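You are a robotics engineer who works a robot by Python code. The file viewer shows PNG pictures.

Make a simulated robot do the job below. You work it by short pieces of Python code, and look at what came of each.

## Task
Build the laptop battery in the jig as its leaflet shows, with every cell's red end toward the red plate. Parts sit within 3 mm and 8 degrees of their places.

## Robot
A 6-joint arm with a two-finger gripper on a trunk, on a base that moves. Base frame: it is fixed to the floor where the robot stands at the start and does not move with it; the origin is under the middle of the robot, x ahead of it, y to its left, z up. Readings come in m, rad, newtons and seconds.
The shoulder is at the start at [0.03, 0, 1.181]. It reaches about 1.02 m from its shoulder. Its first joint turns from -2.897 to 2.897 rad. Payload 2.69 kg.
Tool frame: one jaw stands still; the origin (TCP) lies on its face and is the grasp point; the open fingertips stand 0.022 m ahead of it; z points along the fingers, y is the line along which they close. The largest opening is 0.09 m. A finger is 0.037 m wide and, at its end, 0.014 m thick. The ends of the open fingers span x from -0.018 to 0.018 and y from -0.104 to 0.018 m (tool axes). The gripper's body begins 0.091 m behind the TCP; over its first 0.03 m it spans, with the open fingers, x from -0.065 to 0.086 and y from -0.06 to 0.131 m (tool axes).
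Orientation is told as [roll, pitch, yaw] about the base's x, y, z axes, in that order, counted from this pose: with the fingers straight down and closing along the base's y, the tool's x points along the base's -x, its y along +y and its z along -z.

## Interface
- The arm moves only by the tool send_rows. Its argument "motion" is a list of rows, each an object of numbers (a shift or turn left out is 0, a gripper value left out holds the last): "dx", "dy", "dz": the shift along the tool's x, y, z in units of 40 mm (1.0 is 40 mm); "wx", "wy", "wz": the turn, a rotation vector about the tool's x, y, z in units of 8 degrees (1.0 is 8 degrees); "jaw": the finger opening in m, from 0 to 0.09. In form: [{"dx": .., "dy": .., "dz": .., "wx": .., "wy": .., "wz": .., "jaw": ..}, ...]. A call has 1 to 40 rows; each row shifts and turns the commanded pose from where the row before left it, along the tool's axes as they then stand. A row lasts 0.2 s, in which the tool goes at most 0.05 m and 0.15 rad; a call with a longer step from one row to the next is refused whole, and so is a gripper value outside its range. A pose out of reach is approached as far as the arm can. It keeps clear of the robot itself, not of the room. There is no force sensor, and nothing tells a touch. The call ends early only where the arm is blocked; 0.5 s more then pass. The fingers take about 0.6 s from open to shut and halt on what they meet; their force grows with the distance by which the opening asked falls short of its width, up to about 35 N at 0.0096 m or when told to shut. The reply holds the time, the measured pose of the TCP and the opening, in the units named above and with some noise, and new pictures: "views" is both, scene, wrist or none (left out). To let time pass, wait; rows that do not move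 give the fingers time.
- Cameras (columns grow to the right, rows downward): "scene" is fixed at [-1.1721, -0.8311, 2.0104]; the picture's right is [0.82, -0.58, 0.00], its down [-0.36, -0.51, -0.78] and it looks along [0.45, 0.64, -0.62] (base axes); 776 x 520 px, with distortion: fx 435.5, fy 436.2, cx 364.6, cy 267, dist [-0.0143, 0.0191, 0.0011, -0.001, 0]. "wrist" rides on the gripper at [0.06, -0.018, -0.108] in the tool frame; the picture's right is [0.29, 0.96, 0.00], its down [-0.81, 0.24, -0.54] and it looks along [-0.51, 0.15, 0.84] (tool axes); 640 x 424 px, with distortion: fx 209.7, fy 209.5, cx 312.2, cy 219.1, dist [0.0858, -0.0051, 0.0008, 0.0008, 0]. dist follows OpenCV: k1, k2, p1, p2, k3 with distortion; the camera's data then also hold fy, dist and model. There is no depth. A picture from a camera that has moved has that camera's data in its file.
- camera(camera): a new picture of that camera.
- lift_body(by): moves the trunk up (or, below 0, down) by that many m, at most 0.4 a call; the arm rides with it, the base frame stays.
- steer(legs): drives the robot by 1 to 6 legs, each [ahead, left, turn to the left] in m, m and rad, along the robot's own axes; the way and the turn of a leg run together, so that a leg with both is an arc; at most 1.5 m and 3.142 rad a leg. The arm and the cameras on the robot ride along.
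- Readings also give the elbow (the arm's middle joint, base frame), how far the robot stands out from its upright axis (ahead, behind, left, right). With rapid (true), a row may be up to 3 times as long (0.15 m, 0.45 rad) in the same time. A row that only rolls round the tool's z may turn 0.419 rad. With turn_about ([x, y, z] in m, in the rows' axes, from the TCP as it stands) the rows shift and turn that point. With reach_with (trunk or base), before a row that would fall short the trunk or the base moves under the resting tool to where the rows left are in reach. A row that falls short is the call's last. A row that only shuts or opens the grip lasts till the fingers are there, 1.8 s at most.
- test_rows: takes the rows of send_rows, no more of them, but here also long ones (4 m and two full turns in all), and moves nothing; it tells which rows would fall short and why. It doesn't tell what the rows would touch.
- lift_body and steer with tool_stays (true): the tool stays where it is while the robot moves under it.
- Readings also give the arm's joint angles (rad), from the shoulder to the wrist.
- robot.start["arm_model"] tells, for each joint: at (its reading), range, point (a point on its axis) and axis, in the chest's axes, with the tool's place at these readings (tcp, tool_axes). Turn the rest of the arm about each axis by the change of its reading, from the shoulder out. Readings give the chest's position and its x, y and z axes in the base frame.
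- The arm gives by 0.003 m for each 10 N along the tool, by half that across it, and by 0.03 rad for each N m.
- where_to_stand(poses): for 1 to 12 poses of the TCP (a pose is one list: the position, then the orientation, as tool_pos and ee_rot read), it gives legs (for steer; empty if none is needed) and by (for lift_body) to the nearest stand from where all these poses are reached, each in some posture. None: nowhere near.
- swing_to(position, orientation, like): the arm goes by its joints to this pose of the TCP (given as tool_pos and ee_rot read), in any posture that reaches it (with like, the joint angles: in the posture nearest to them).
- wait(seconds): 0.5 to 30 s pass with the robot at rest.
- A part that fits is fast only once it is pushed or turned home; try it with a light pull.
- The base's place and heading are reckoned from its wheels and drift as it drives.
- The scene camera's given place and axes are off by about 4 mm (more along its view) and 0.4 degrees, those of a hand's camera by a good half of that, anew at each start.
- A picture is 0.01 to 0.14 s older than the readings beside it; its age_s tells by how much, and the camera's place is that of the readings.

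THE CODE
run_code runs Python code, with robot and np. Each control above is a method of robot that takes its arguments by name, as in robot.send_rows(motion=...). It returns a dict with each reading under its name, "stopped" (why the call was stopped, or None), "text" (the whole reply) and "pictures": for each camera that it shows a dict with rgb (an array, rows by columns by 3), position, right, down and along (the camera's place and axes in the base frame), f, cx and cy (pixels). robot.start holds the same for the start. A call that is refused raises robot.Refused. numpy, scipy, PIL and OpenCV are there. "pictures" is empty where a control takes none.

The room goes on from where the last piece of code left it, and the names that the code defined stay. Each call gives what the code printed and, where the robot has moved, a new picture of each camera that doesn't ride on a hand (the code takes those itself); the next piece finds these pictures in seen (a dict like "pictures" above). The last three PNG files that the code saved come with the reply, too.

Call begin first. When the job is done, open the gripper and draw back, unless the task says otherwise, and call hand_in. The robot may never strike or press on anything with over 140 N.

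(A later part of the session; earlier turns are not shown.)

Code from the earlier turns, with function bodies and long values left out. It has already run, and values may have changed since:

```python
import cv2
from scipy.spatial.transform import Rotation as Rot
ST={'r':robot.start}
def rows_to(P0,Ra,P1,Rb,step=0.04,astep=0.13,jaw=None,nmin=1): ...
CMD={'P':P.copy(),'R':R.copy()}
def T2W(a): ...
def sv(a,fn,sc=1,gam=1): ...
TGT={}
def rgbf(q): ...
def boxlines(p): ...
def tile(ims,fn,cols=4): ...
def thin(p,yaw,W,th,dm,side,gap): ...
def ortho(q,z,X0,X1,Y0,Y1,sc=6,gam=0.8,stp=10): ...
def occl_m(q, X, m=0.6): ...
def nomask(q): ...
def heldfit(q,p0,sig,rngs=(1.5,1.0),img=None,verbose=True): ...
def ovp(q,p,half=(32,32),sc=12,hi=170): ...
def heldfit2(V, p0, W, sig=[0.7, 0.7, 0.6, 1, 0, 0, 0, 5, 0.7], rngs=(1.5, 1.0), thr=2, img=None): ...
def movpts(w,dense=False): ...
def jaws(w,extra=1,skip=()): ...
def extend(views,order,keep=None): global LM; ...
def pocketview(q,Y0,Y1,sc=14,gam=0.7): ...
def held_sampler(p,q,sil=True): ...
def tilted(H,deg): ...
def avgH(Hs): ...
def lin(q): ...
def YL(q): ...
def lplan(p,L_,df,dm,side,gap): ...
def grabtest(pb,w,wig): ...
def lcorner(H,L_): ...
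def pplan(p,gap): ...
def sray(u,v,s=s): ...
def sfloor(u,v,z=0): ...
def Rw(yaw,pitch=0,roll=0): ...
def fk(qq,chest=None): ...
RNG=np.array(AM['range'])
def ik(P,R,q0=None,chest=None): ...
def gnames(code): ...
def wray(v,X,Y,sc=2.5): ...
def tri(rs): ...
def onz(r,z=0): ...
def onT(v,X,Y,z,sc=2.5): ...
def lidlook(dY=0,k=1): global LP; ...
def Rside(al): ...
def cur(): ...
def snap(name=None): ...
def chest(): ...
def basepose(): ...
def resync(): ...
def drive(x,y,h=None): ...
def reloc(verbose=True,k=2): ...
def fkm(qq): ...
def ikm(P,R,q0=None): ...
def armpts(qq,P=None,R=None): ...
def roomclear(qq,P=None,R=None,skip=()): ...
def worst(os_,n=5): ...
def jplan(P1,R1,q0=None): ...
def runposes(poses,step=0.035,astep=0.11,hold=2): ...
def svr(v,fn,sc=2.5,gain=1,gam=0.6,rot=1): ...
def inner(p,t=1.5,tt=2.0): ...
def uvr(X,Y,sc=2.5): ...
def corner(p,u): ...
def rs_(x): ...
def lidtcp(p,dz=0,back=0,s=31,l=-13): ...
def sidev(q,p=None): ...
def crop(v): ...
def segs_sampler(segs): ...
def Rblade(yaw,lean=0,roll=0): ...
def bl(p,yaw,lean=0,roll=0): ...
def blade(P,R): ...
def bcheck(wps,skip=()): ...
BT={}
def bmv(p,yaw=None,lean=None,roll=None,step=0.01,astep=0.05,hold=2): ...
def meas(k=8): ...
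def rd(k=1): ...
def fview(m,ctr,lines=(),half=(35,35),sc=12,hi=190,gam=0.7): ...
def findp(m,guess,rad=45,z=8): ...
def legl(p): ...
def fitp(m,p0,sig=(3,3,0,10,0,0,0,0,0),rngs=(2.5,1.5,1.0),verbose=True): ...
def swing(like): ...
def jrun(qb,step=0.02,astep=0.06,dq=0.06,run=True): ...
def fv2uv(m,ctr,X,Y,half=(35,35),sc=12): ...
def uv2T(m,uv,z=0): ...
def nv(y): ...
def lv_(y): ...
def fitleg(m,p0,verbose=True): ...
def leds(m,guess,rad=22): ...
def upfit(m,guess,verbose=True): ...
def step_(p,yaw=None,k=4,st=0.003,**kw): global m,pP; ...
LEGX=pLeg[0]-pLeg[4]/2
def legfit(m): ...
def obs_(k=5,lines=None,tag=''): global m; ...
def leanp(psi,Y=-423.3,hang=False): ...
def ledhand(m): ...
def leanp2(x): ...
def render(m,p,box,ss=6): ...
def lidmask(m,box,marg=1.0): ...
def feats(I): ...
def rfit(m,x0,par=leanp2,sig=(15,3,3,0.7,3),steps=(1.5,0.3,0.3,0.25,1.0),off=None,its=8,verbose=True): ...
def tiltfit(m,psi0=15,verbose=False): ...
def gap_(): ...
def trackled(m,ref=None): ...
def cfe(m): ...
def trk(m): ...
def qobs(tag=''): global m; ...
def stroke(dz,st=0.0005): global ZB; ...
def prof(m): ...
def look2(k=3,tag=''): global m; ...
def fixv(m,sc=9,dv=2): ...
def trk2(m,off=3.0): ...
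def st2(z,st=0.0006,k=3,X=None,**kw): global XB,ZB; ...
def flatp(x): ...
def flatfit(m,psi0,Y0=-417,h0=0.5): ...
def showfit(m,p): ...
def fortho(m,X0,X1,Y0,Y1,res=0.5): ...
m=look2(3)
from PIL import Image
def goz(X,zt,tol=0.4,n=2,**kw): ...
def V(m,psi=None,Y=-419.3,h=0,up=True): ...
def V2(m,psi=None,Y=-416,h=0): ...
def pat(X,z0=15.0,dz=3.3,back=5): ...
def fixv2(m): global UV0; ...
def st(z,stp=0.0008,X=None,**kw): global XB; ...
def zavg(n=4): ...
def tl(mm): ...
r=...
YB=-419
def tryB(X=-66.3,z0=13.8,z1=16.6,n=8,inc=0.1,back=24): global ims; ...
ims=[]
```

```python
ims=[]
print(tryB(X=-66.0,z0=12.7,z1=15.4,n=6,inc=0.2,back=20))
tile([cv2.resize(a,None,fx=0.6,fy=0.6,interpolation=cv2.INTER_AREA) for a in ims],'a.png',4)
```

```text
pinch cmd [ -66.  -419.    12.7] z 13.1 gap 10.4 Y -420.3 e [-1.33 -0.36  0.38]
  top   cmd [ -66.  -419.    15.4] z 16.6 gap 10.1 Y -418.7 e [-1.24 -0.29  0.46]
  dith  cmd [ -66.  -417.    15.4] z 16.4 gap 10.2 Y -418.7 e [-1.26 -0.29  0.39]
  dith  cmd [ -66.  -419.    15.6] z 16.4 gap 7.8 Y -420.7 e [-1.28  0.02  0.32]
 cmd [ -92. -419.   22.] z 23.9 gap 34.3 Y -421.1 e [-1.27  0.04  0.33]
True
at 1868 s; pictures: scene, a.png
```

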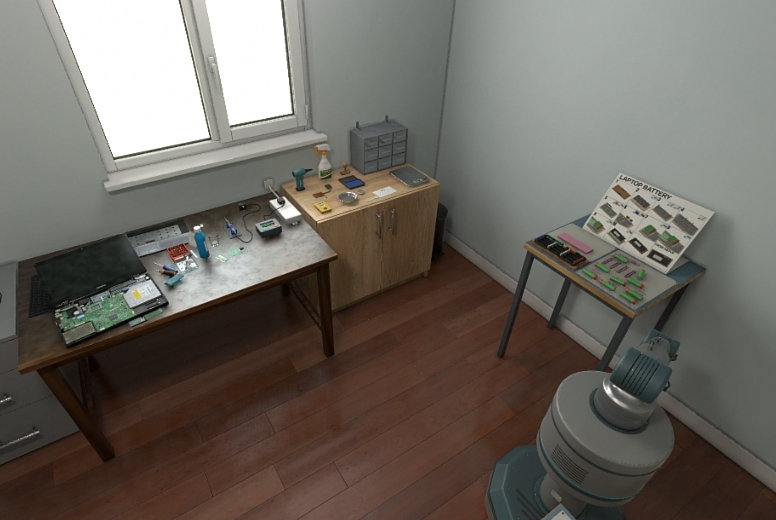

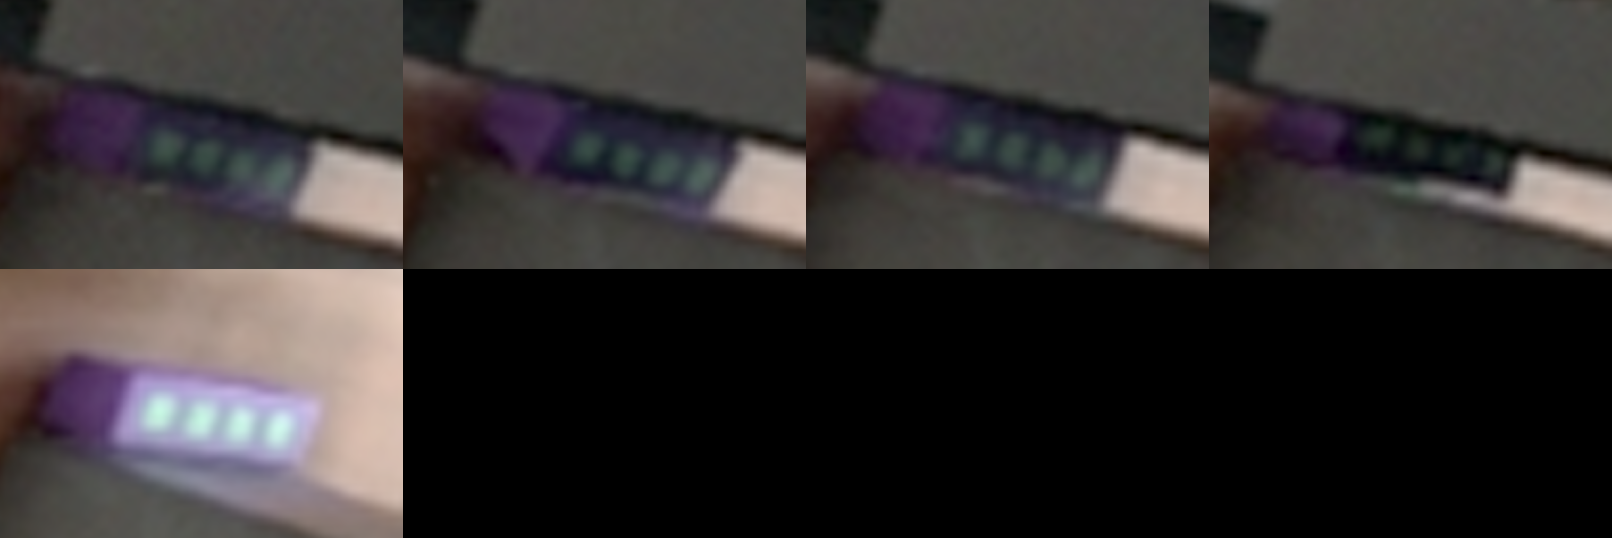

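```python
ims=[]
YB=-417
pat(-63.0,z0=13.0,dz=3.5,back=16)
bmv([-63,YB,18.5],step=0.002);look2(3);ims.append(V2(m))
bmv([-64,YB,24],step=0.002,hold=0);bmv([-110,YB,26],step=0.008);look2(4);ims.append(V2(m))
tile([cv2.resize(a,None,fx=0.6,fy=0.6,interpolation=cv2.INTER_AREA) for a in ims],'a.png',4)
sv(np.clip(rgbf(m),0,255)[:212,160:480],'b.png',sc=3,gam=0.7)
```

```text
pinch cmd [ -63. -417.   13.] z 13.1 gap 9.5 Y -418.1 e [-1.02 -0.85  0.35]
  top   cmd [ -63.  -417.    16.5] z 17.6 gap 9.4 Y -418.7 e [-1.06 -0.99  0.41]
 cmd [ -63.  -417.    18.5] z 20.3 gap 4.8 Y -419.8 e [-1.29  0.11  0.31]
 cmd [-110. -417.   26.] z 25.8 gap 53.0 Y -420.7 e [-1.34  0.04  0.26]
at 1879 s; pictures: scene, a.png, b.png
```

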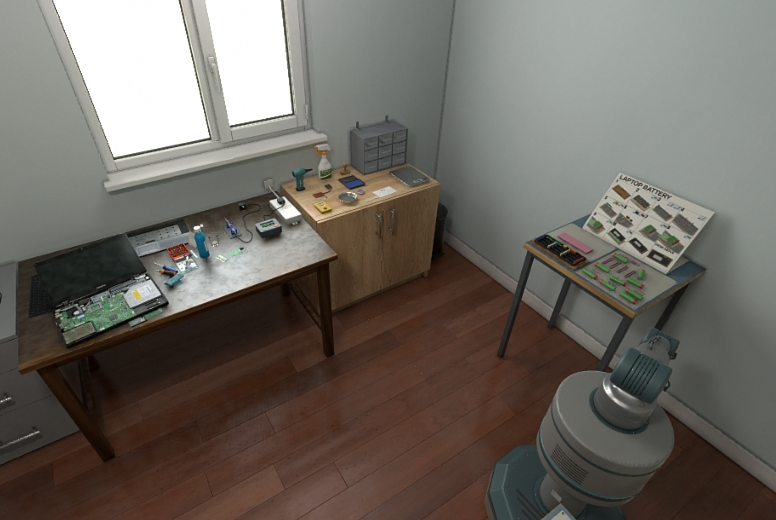

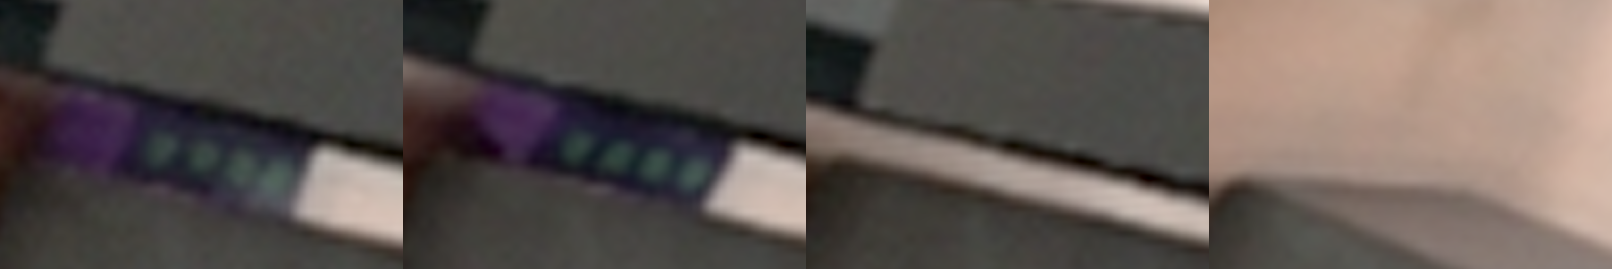

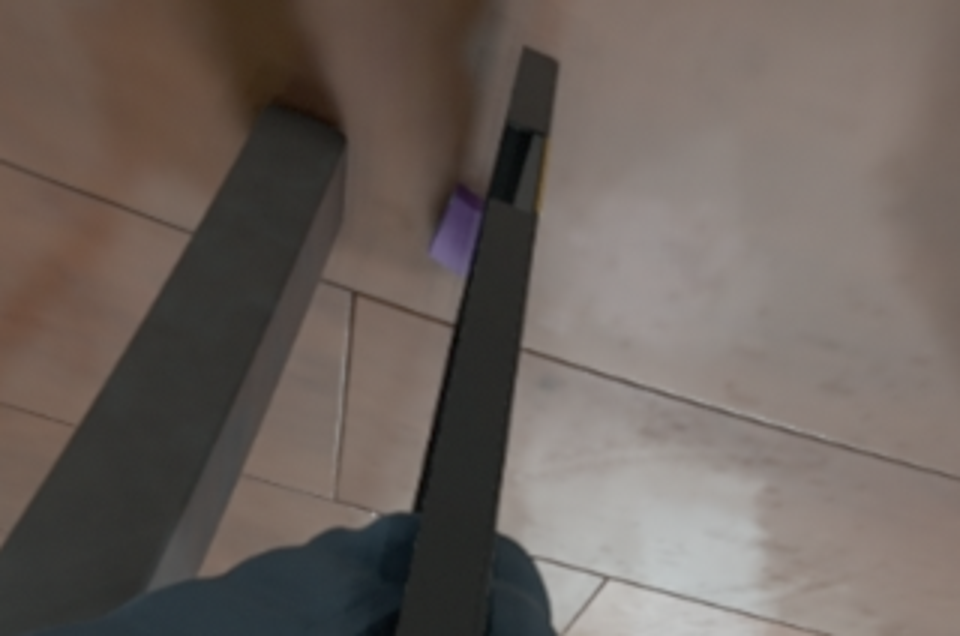

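```python
bmv([-155,YB,30],step=0.01);resync();bmv([-155,YB,25],step=0.005);look2(4)
pp,s=findp(m,[-112,-412,5],z=7);print(pp,s,m['d'])
Image.fromarray(fview(m,pp,boxlines(np.r_[pp[:2],10,75,24,16.3,10,0,0]),half=(30,30),sc=12)).save('a.png')
```

```text
cmd [-155. -417.   25.] z 23.0 gap 95.5 Y -416.6 e [-1.32  0.05  0.33]
[-106.5288 -418.3214    7.    ] 52.01616 [-0.6084 -2.2055  0.    ]
at 1881 s; pictures: scene, a.png
```

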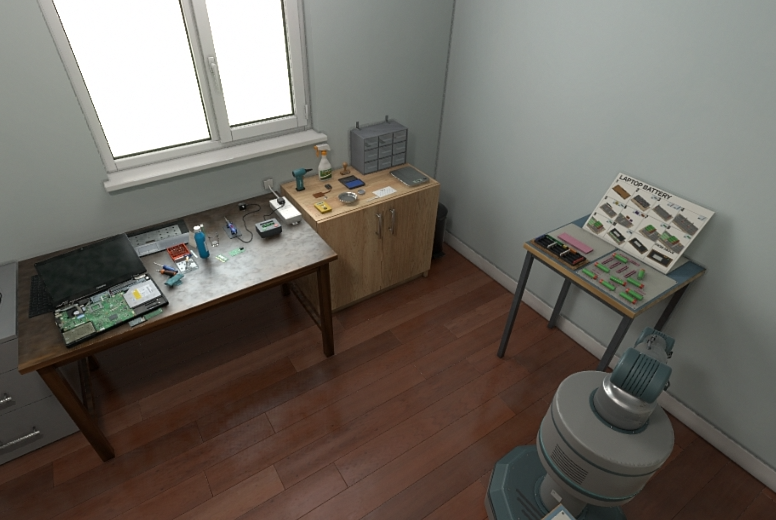

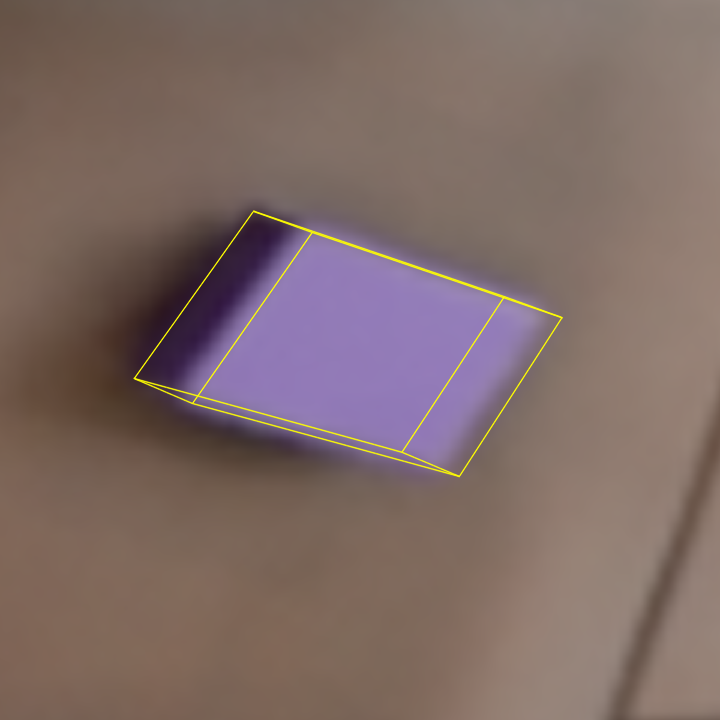

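```python
YB=-416.5;ims=[]
bmv([-130,YB,3.5],yaw=-1.5,lean=0,roll=0.3,step=0.006);look2(2)
bmv([-90,YB,3.5],step=0.004);look2(3);ims.append(V(m))
pp,s=findp(m,[-82,-417,5],z=7);print(pp-m['d'])
bmv([-76,YB,3.5],step=0.002);look2(3);ims.append(V(m));ims.append(V(m,0,-417,up=False))
tile(ims,'a.png',3)
```

```text
cmd [-130.  -416.5    3.5] z 0.8 gap 71.5 Y -415.4 e [-1.25  0.03  0.31]
 cmd [ -90.  -416.5    3.5] z 0.9 gap 31.4 Y -416.5 e [-1.26  0.08  0.34]
[ -80.5354 -413.3927    7.    ]
 cmd [ -76.  -416.5    3.5] z 2.8 gap 18.8 Y -417.6 e [-1.31  0.05  0.27]
at 1888 s; pictures: scene, a.png
```

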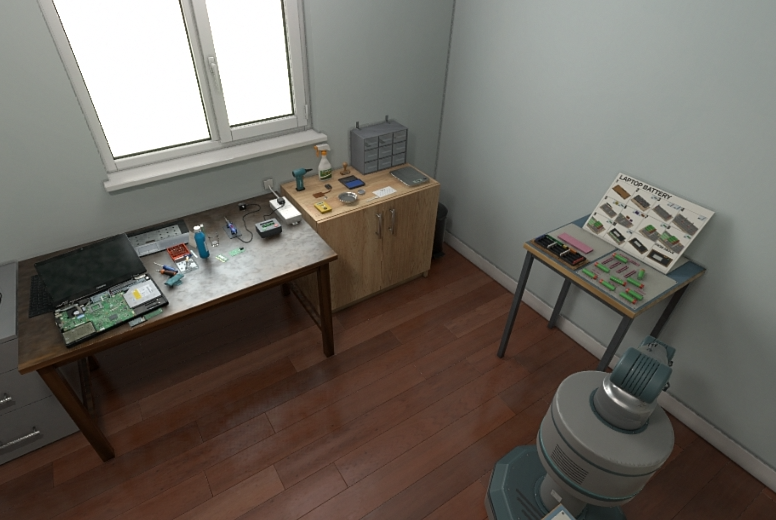

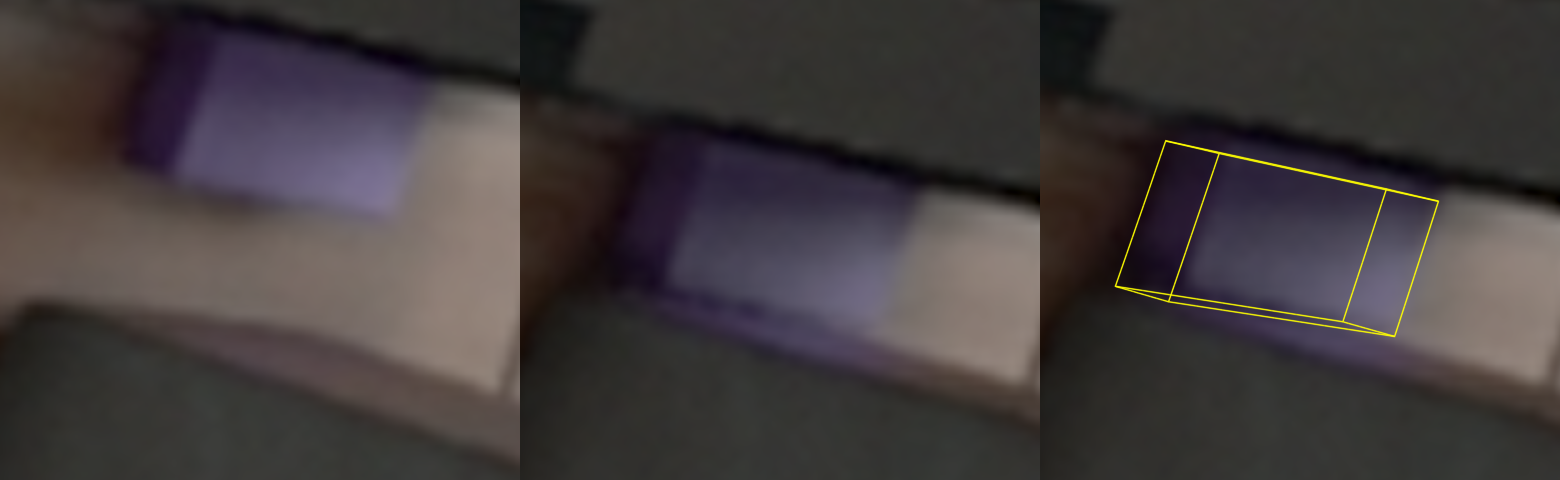

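```python
ims=[]
XB=-66;ZF=1.5
bmv([XB,YB,ZF+1],lean=1.3,step=0.0015);look2(3)
bmv([XB,YB,ZF],step=0.0015);look2(3);ims.append(V(m))
def cyc(A,n=1,up=0.0007):
    for i in range(n):
        bmv([XB,YB,ZF+A],step=up,hold=1);z1=blade(*cur())[0][2]
        bmv([XB,YB,ZF],step=0.02,hold=2);z0=blade(*cur())[0][2]
        print('   z %.1f -> %.1f'%(z1,z0))
    look2(3);ims.append(V(m))
cyc(3.5,2);cyc(3.5,2);cyc(3.5,2)
tile(ims,'a.png',2)
```

```text
cmd [ -66.  -416.5    2.5] z 1.2 gap 16.1 Y -415.8 e [-1.1  -0.1   0.23]
 cmd [ -66.  -416.5    1.5] z 1.9 gap 16.2 Y -416.4 e [-1.12 -0.24  0.17]
   z 3.2 -> 0.7
   z 2.9 -> 2.0
 cmd [ -66.  -416.5    1.5] z 1.3 gap 16.3 Y -415.1 e [-1.11 -0.17  0.19]
   z 2.8 -> 1.6
   z 2.6 -> 0.4
 cmd [ -66.  -416.5    1.5] z 0.4 gap 16.2 Y -415.3 e [-1.13 -0.09  0.18]
   z 2.9 -> 2.1
   z 2.5 -> 1.1
 cmd [ -66.  -416.5    1.5] z 0.8 gap 16.2 Y -415.0 e [-1.18 -0.12  0.15]
at 1904 s; pictures: scene, a.png
```

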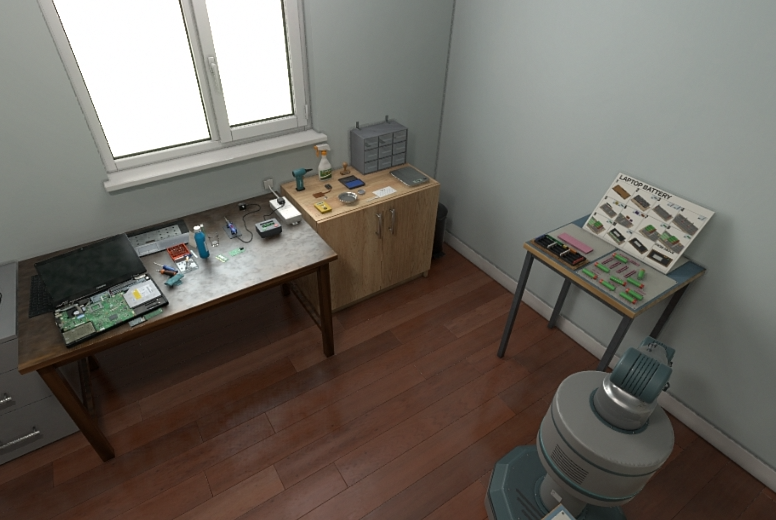

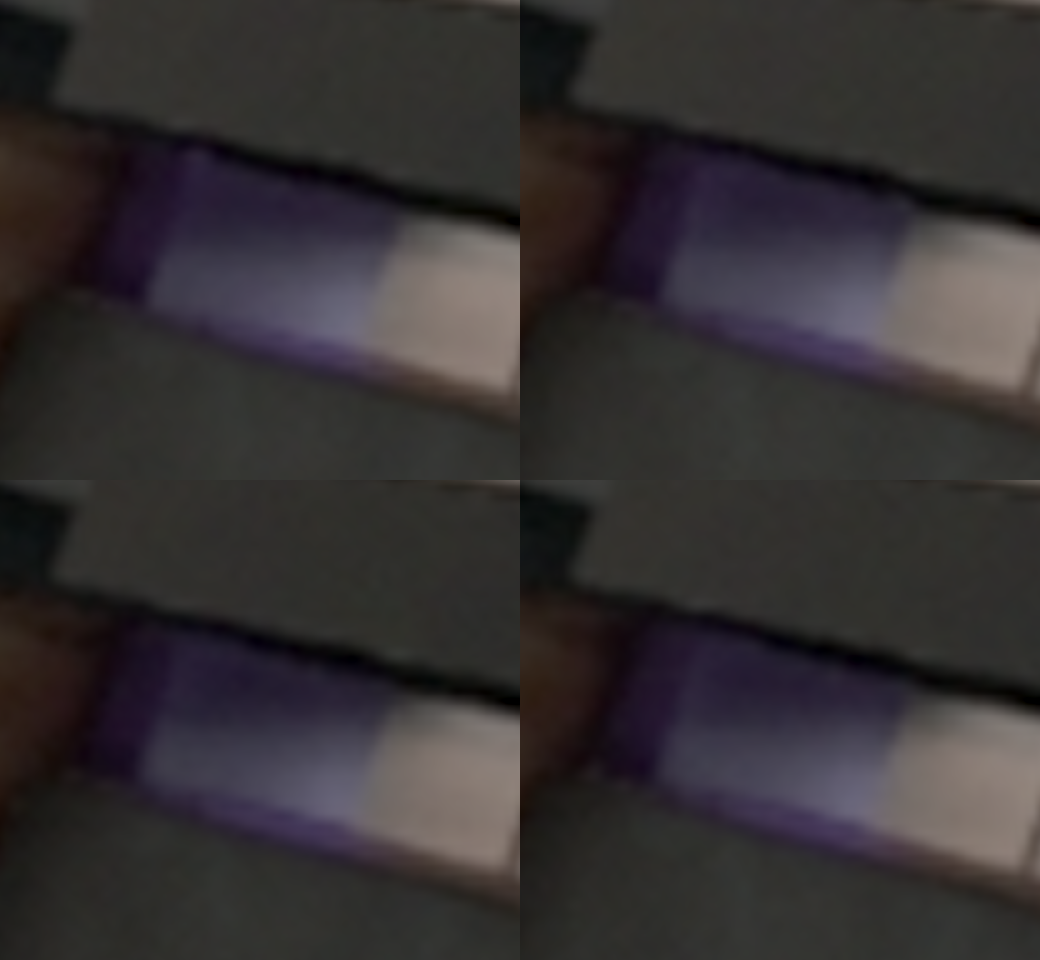

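```python
ims=[];YB=-418.3
cyc(5.2,2);cyc(5.2,2);cyc(6.5,2);cyc(6.5,2)
tile(ims,'a.png',2)
```

```text
z 4.6 -> 1.8
   z 5.2 -> 3.5
 cmd [ -66.  -418.3    1.5] z 2.2 gap 16.2 Y -418.1 e [-1.22 -0.14  0.22]
   z 4.5 -> 0.5
   z 6.9 -> 1.5
 cmd [ -66.  -418.3    1.5] z 1.6 gap 16.6 Y -419.1 e [-1.29 -0.05  0.12]
   z 6.9 -> 1.7
   z 7.6 -> 1.1
 cmd [ -66.  -418.3    1.5] z 1.3 gap 16.7 Y -420.4 e [-1.39  0.06  0.1 ]
   z 7.4 -> 2.5
   z 7.7 -> 1.6
 cmd [ -66.  -418.3    1.5] z 1.6 gap 16.4 Y -420.3 e [-1.32 -0.04  0.16]
at 1926 s; pictures: scene, a.png
```

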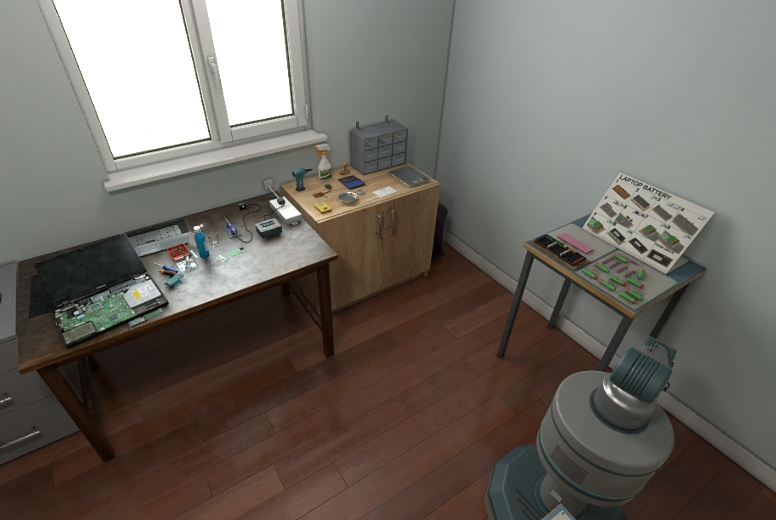

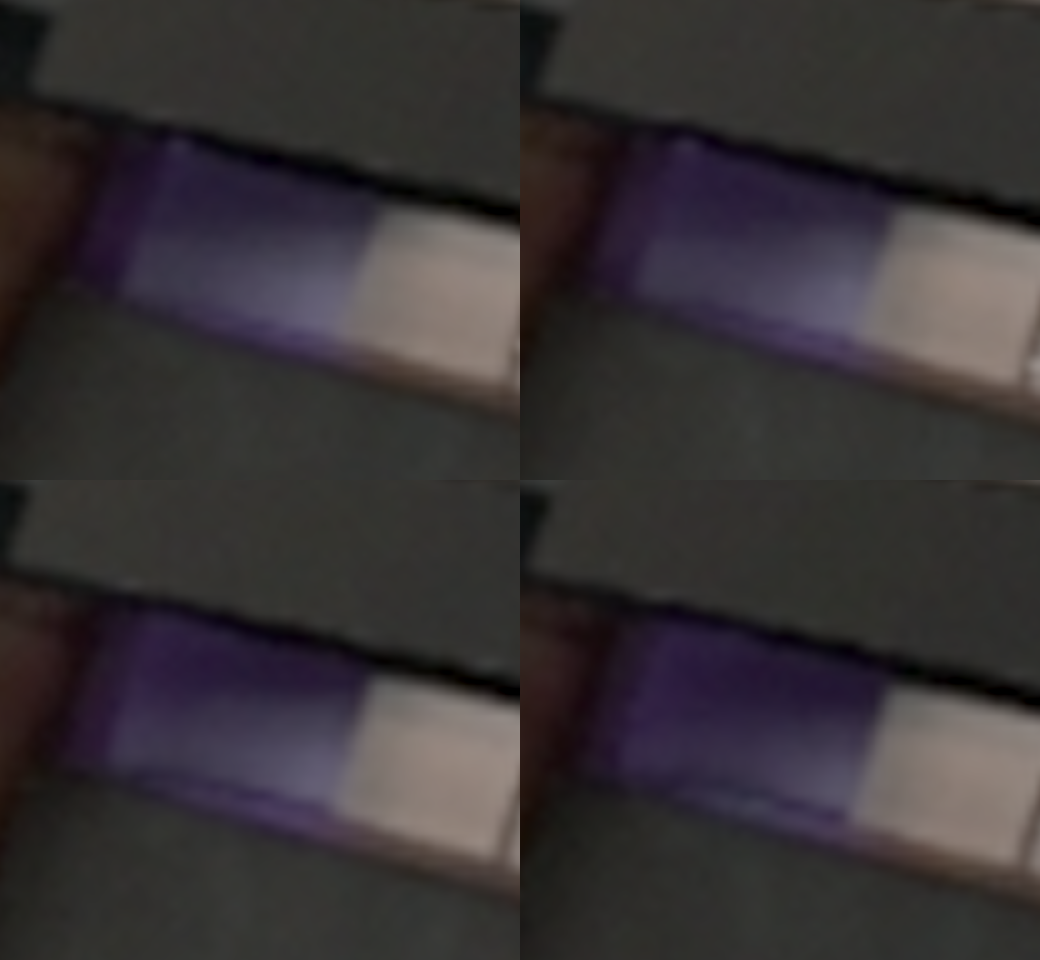

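```python
ims=[];YB=-416.5
def V3(m,psi=None,Y=-420,h=0):
    L=[] if psi is None else boxlines(flatp([psi,h,Y,0,0])+np.r_[m['d'],np.zeros(6)])
    return fview(m,np.array([-70,-420,5])+m['d'],L,half=(18,24),sc=12,hi=110,gam=0.7)
look2(8);ims.append(V3(m))
ZF=-0.7
bmv([XB,YB,ZF],step=0.003);look2(8);ims.append(V3(m))
robot.wait(seconds=2);look2(8);ims.append(V3(m));ims.append(V3(m,0))
tile(ims,'a.png',2)
```

```text
cmd [ -66.  -418.3    1.5] z 1.6 gap 16.4 Y -420.3 e [-1.32 -0.04  0.16]
 cmd [ -66.  -416.5   -0.7] z 0.2 gap 16.2 Y -419.8 e [-1.35 -0.08  0.53]
 cmd [ -66.  -416.5   -0.7] z 0.2 gap 16.1 Y -419.8 e [-1.34 -0.07  0.54]
at 1929 s; pictures: scene, a.png
```

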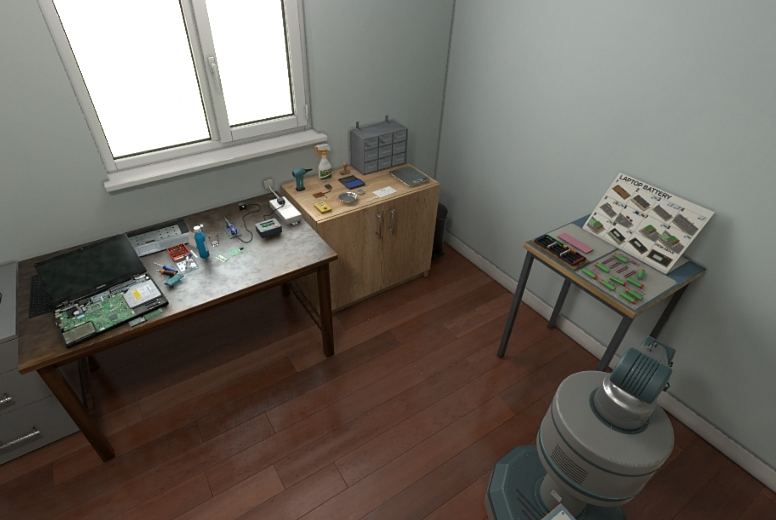

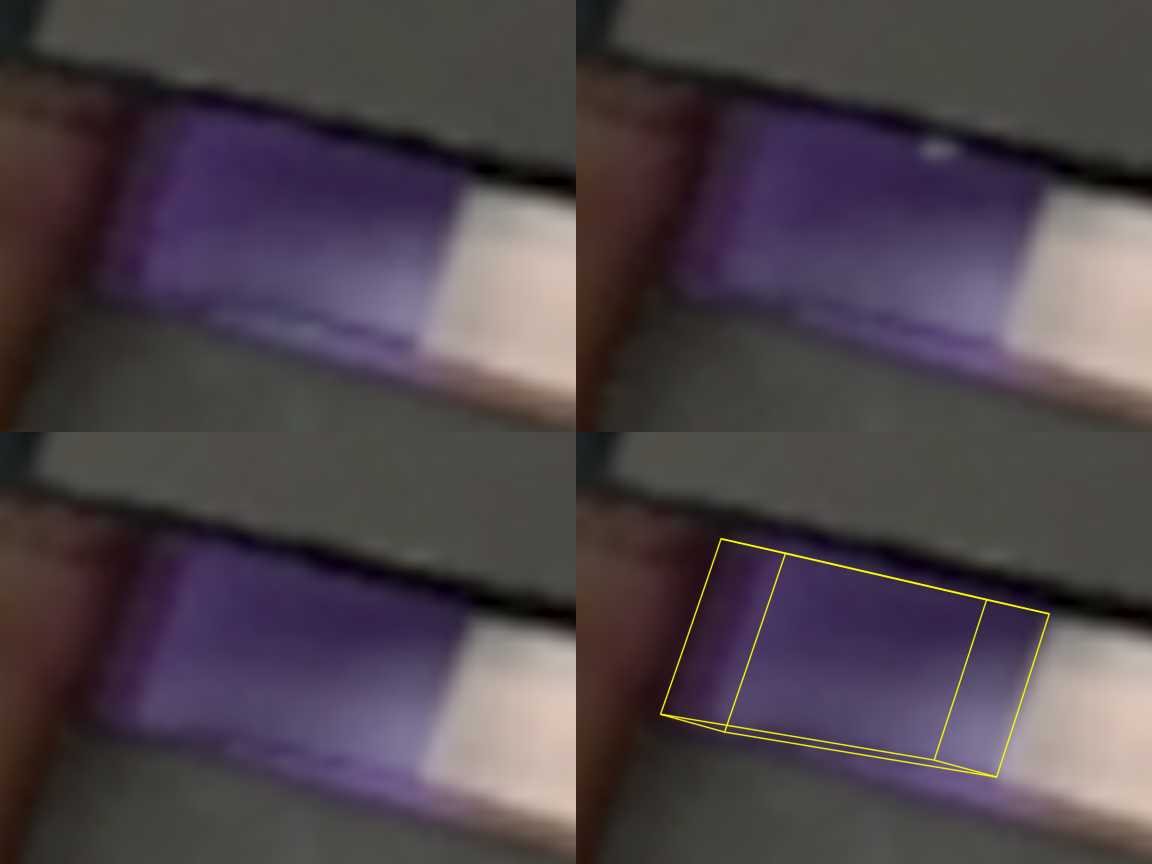

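```python
def flat3(rho,Yn,phi=0,h=0):
    # rho: +Y end up, phi: front up; Yn: Y of the near bottom edge
    Rb=Rot.from_euler('x',rho,degrees=True).as_matrix()@Rot.from_euler('y',-phi,degrees=True).as_matrix()
    C=np.array([[x,y,z] for x in(0,16.3) for y in(0,24) for z in(0,10)],float)@Rb.T
    o=np.array([LEGX-0.1-C[:,0].max(),Yn,h-C[:,2].min()]);C=C+o
    return [C[[i,j]] for i in range(8) for j in range(i+1,8) if bin(i^j).count('1')==1]
def V4(m,*a,**k):
    L=[l+m['d'] for l in flat3(*a,**k)] if a else []
    return fview(m,np.array([-70,-420,5])+m['d'],L,half=(18,24),sc=12,hi=110,gam=0.7)
look2(12)
tile([V4(m),V4(m,0,-433),V4(m,8,-432.5),V4(m,14,-432),V4(m,20,-431.5),V4(m,8,-432.5,phi=6)],'a.png',3)
```

```text
cmd [ -66.  -416.5   -0.7] z 0.2 gap 16.1 Y -419.7 e [-1.34 -0.07  0.54]
at 1929 s; pictures: a.png
```

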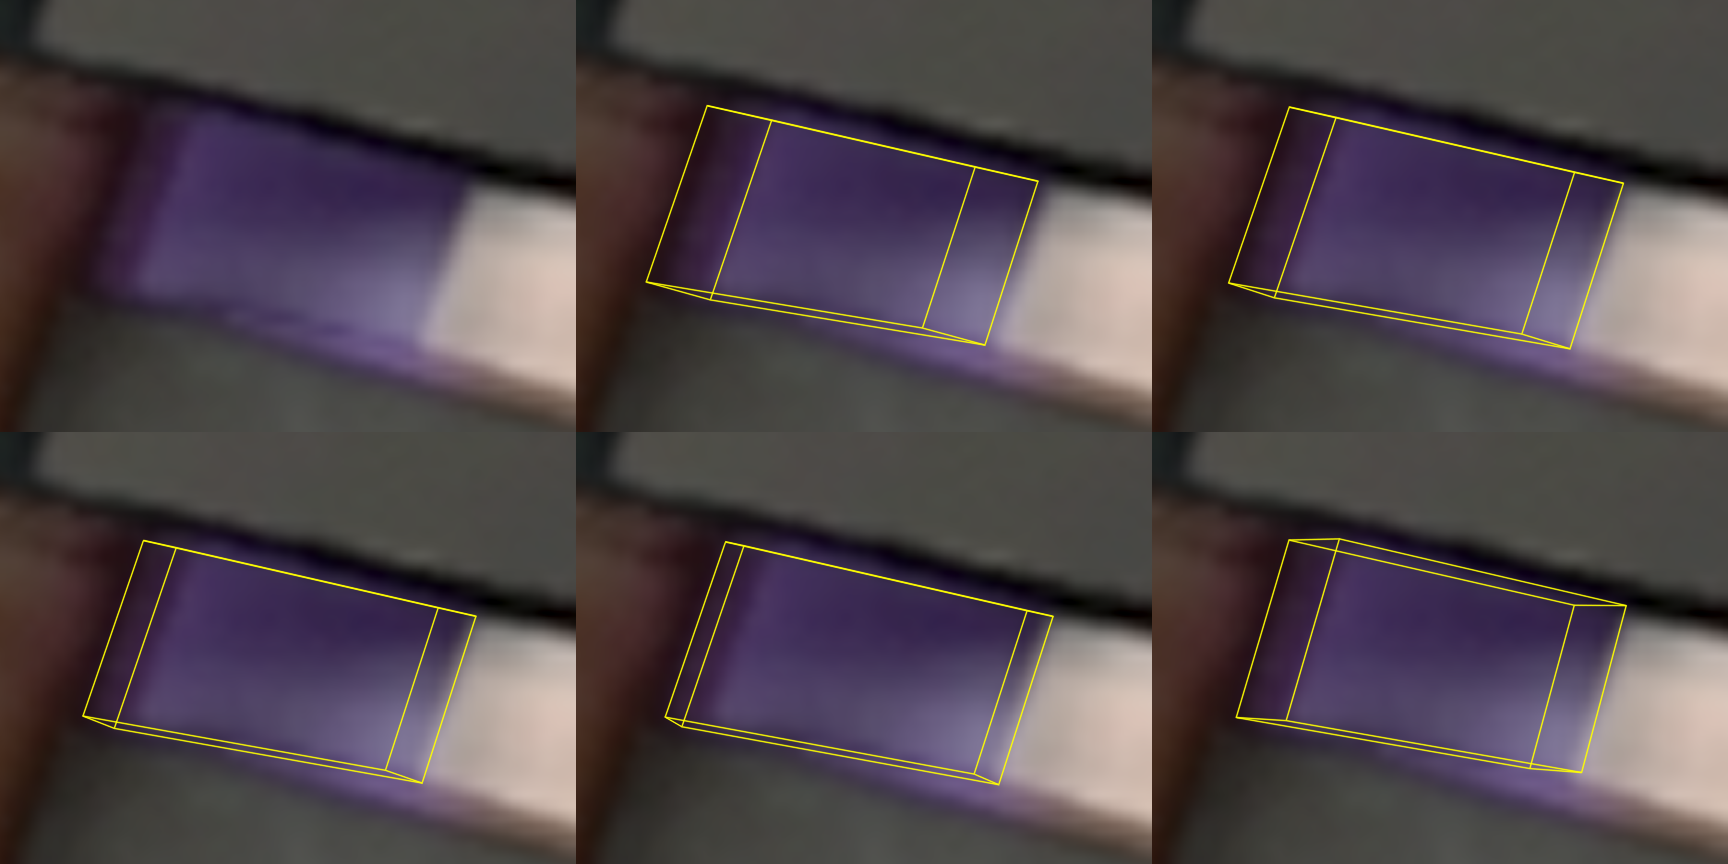

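```python
def cyc(A,n=1,up=0.0008):
    global ZF,YB
    for i in range(n):
        bmv([XB,YB,ZF+A],step=up,hold=0);z1=blade(*cur())[0][2]
        bmv([XB,YB,ZF],step=0.02,hold=2);b=blade(*cur())[0];z0=b[2]
        print('   z %.1f -> %.1f  Y %.1f'%(z1,z0,b[1]))
        if z0>1.2: ZF-=0.4
    look2(5);ims.append(V4(m))
    YB+=np.clip(0.5*(-418-(m['b']-m['d'])[1]),-1,1)
ims=[]
for i in range(3): cyc(6,2)
tile(ims,'a.png',3)
```

```text
z 5.0 -> 0.2  Y -418.1
   z 4.7 -> 0.8  Y -420.2
 cmd [ -66.  -416.5   -0.7] z 0.9 gap 16.4 Y -418.8 e [-1.38  0.15  0.22]
   z 5.9 -> 1.5  Y -418.4
   z 4.7 -> 1.5  Y -418.5
 cmd [ -66.  -416.1   -1.1] z 1.0 gap 16.1 Y -417.2 e [-1.36  0.06  0.16]
   z 3.8 -> 1.0  Y -417.3
WARN off by [-0.0081 -0.0032  0.003 ]
   z 3.6 -> 1.2  Y -420.1
 cmd [ -66.  -416.5   -1.5] z 0.6 gap 16.3 Y -418.3 e [-1.39  0.35  0.33]
at 1945 s; pictures: scene, a.png
```

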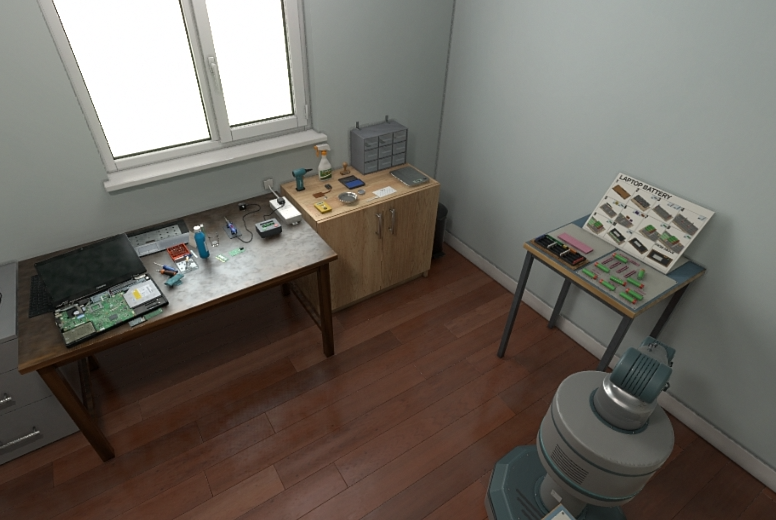

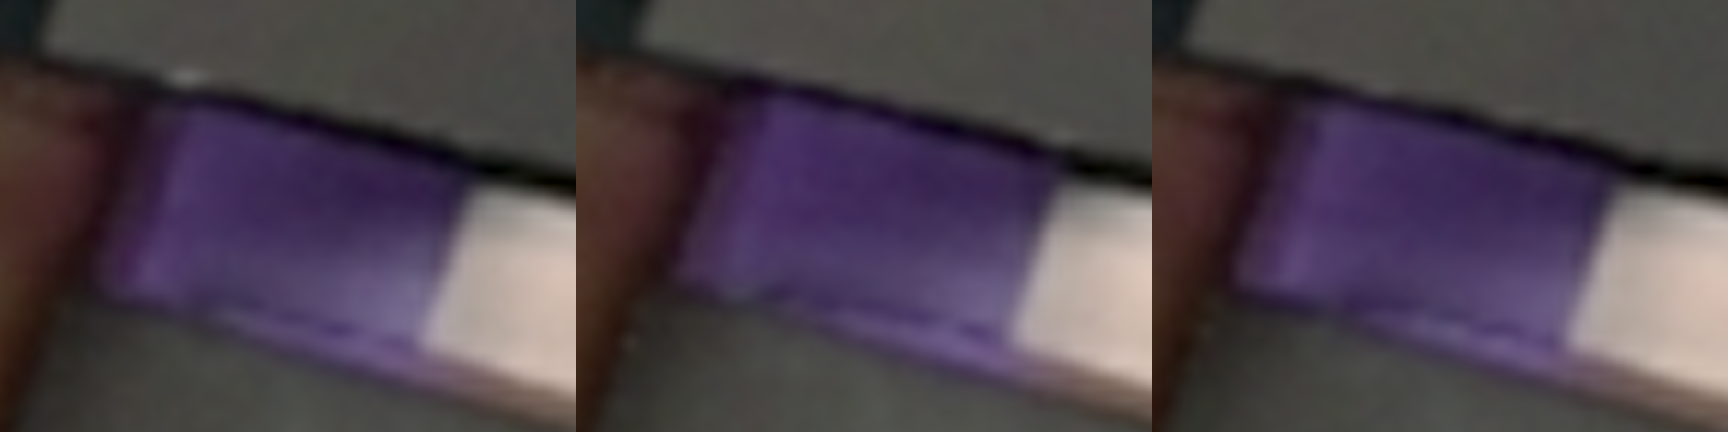

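```python
ims=[]
ZF=0.0
bmv([-65.3,YB,ZF],yaw=-6.5,lean=1.0,step=0.002,astep=0.05);look2(4);ims.append(V4(m))
bmv([-64.3,YB,ZF],yaw=-13,step=0.002,astep=0.04);look2(4);ims.append(V4(m))
robot.wait(seconds=1);look2(4);ims.append(V4(m))
tile(ims,'a.png',3)
```

```text
cmd [ -65.3 -416.4    0. ] z 1.8 gap 16.5 Y -418.9 e [-6.23 -0.15  0.6 ]
 cmd [ -64.3 -416.4    0. ] z 0.6 gap 9.5 Y -418.6 e [-13.14   1.05   0.32]
 cmd [ -64.3 -416.4    0. ] z 0.6 gap 9.1 Y -418.3 e [-13.13   1.06   0.31]
at 1948 s; pictures: scene, a.png
```

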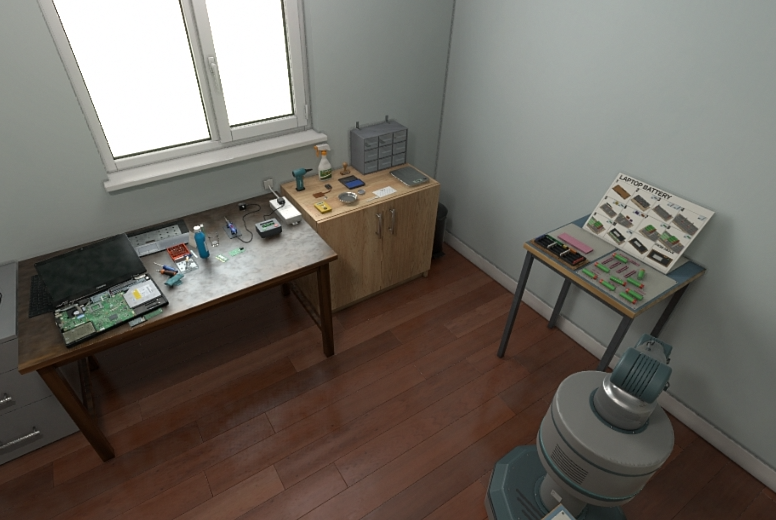

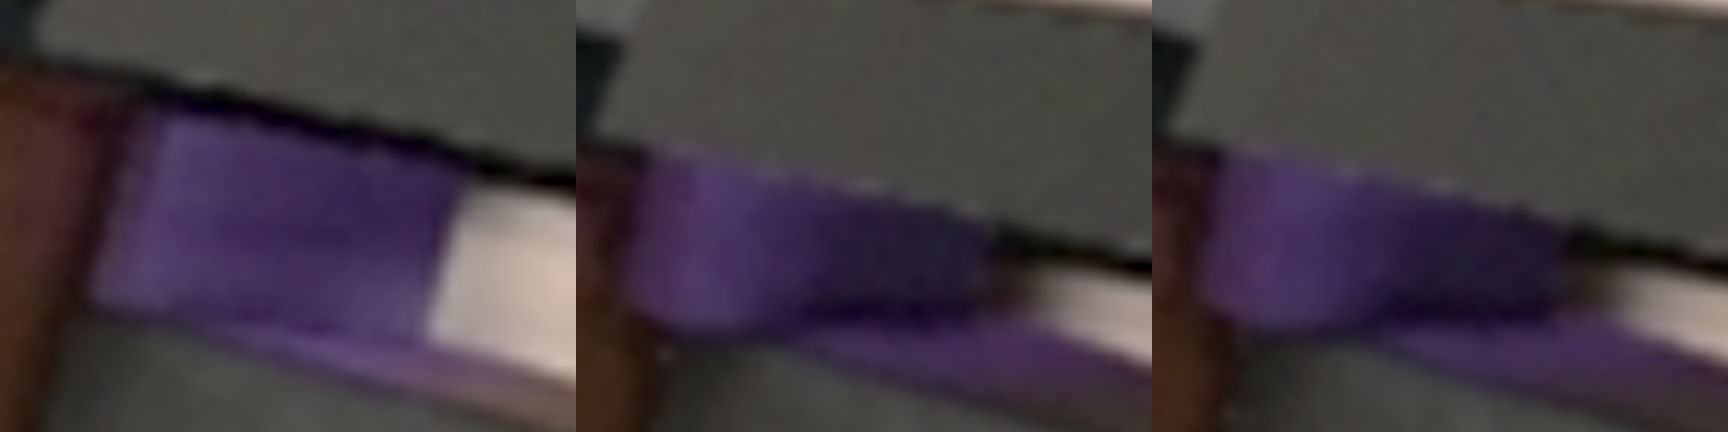

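```python
look2(12)
def lidlines(m):
    Rb=Rblade(*m['e']);o=m['b']
    P=lambda x,y,z:o+Rb@np.array([x,y,z],float)
    return [np.array([P(0,-40,1.5),P(0,17.4,1.5),P(-8.5,17.4,1.5),P(-8.5,-40,1.5)]),np.array([P(0,17.4,1.5),P(0,17.4,30)])]
def leglines(m):
    return [np.array([[LEGX+29,-433,0],[LEGX,-433,0],[LEGX,-404,0]])+m['d']]
W=lambda L:fview(m,np.array([-68,-424,5])+m['d'],L,half=(24,32),sc=12,hi=100,gam=0.7)
tile([W([]),W(lidlines(m)+leglines(m))],'a.png',2)
```

```text
cmd [ -64.3 -416.4    0. ] z 0.6 gap 9.1 Y -418.3 e [-13.13   1.06   0.31]
at 1948 s; pictures: a.png
```

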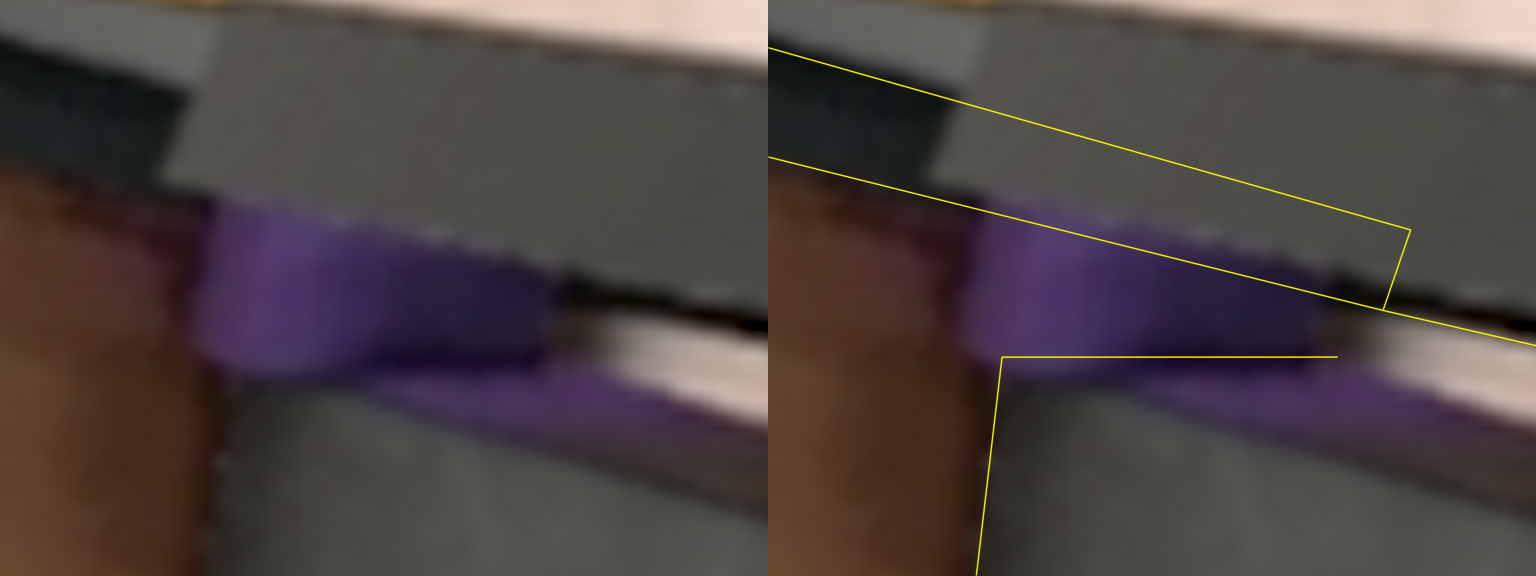

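```python
ims=[]
W=lambda L=():fview(m,np.array([-68,-424,5])+m['d'],L,half=(20,28),sc=10,hi=100,gam=0.7)
bmv([-63,YB,ZF],yaw=-7,lean=1.5,step=0.002,astep=0.035);look2(4);ims.append(W())
bmv([-61.5,YB,ZF],yaw=-1.5,lean=2,step=0.002,astep=0.035);look2(4);ims.append(W())
tile(ims,'a.png',2)
```

```text
cmd [ -63.  -416.4    0. ] z -0.3 gap 7.3 Y -418.2 e [-7.33  1.34  0.54]
 cmd [ -61.5 -416.4    0. ] z 0.6 gap 7.0 Y -418.0 e [-1.54  1.65  0.28]
at 1951 s; pictures: scene, a.png
```

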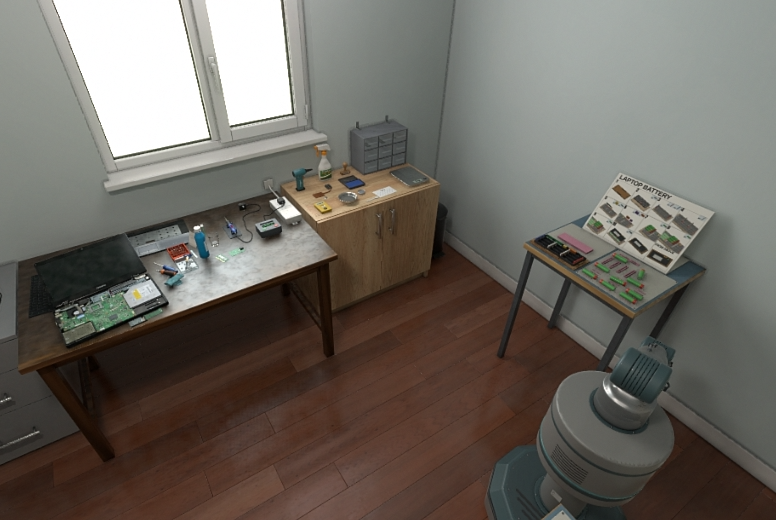

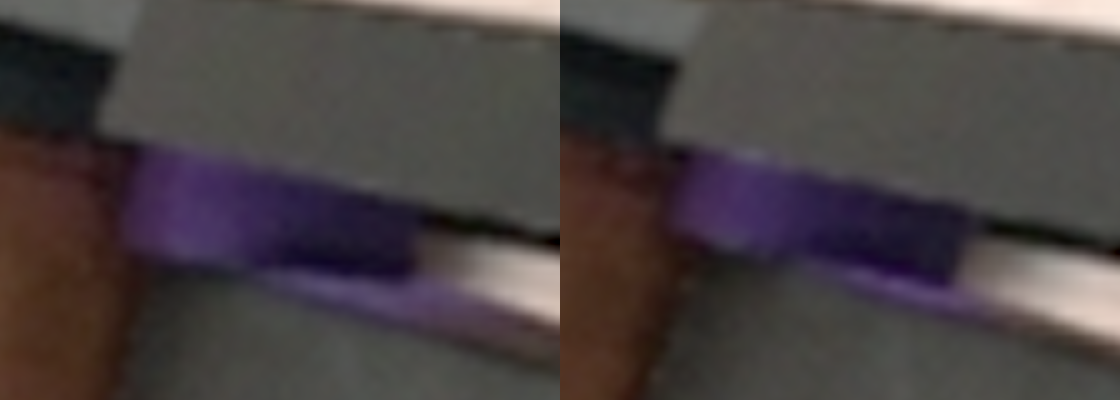

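```python
print(bcheck([([-61,YB,3.5],-1.5,15,0.3),([-60,YB,7],-1.5,30,0.3),([-60,YB,12],-1.5,40,0.3)]))
ims=[]
bmv([-61.2,YB,2.0],lean=8,step=0.002,astep=0.03);look2(3);ims.append(W())
bmv([-61,YB,3.5],lean=15,step=0.002,astep=0.03);look2(3);ims.append(W())
tile(ims,'a.png',2)
```

```text
ik err 0.0569 qmin [-0.45  1.99  0.    1.18 -1.01 -1.01 -1.12] qmax [-0.19  2.06  0.    1.44 -0.17 -0.56 -0.35] [('hand-leg', -3), ('held-floor', 0), ('held-leg', 5), ('arm-leg', 41), ('arm-top', 64), ('arm-cells', 103)]
False
 cmd [ -61.2 -416.4    2. ] z 1.9 gap 5.9 Y -417.8 e [-1.42  7.76  0.49]
 cmd [ -61.  -416.4    3.5] z 4.1 gap 4.6 Y -415.7 e [-1.51 15.06  0.18]
at 1956 s; pictures: scene, a.png
```

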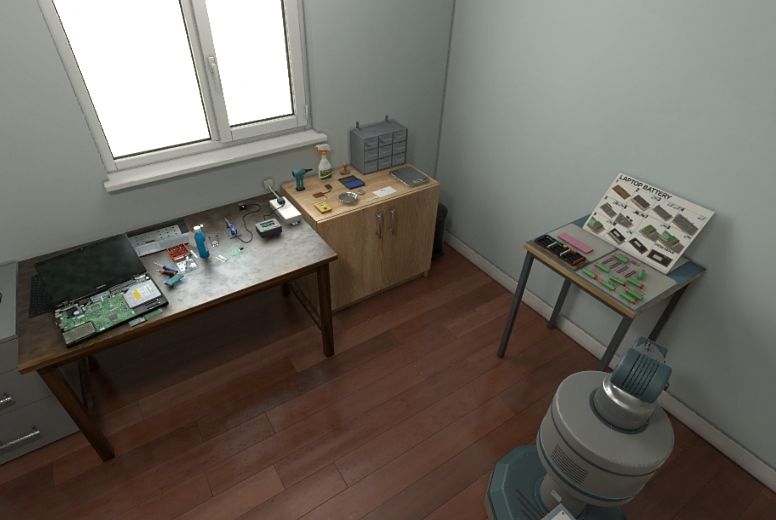

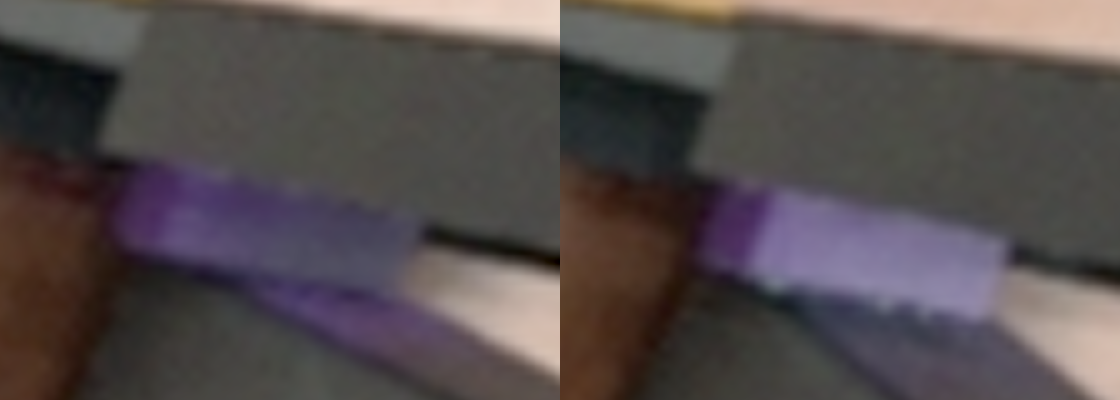

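```python
for L,z in((20,5),(24,6),(28,7)):
    a_,R_=bl([-62,YB,z],-1.5,L,0.3)
    print(L,robot.test_rows(motion=rows_to(CMD['P'],CMD['R'],T2W(a_),R_,0.04,0.13,None,1))['text'][:160])
print(ST['r']['joint angles'],ST['r']['trunk travel left (down, up)'],RNG)
```

```text
20 every row is in reach
24 would fall short: row 2 (row 2: joint 2 at its end (1 is at the shoulder); short by 0.005 m and 0.017 rad; no clear posture reaches the last pose from here; it 
28 would fall short: row 2 (row 2: joint 2 at its end (1 is at the shoulder); short by 0.019 m and 0.105 rad; no clear posture reaches the last pose from here; it 
[-0.223, 2.012, 0.0, 1.274, -0.71, -0.686, -0.677] [-0.034, 0.506] [[-2.8623  2.8623]
 [-1.4661  2.0595]
 [ 0.      0.    ]
 [ 0.0349  2.5656]
 [-2.8623  2.8623]
 [-2.0071  2.0071]
 [-3.002   3.002 ]]
at 1956 s; pictures: scene
```

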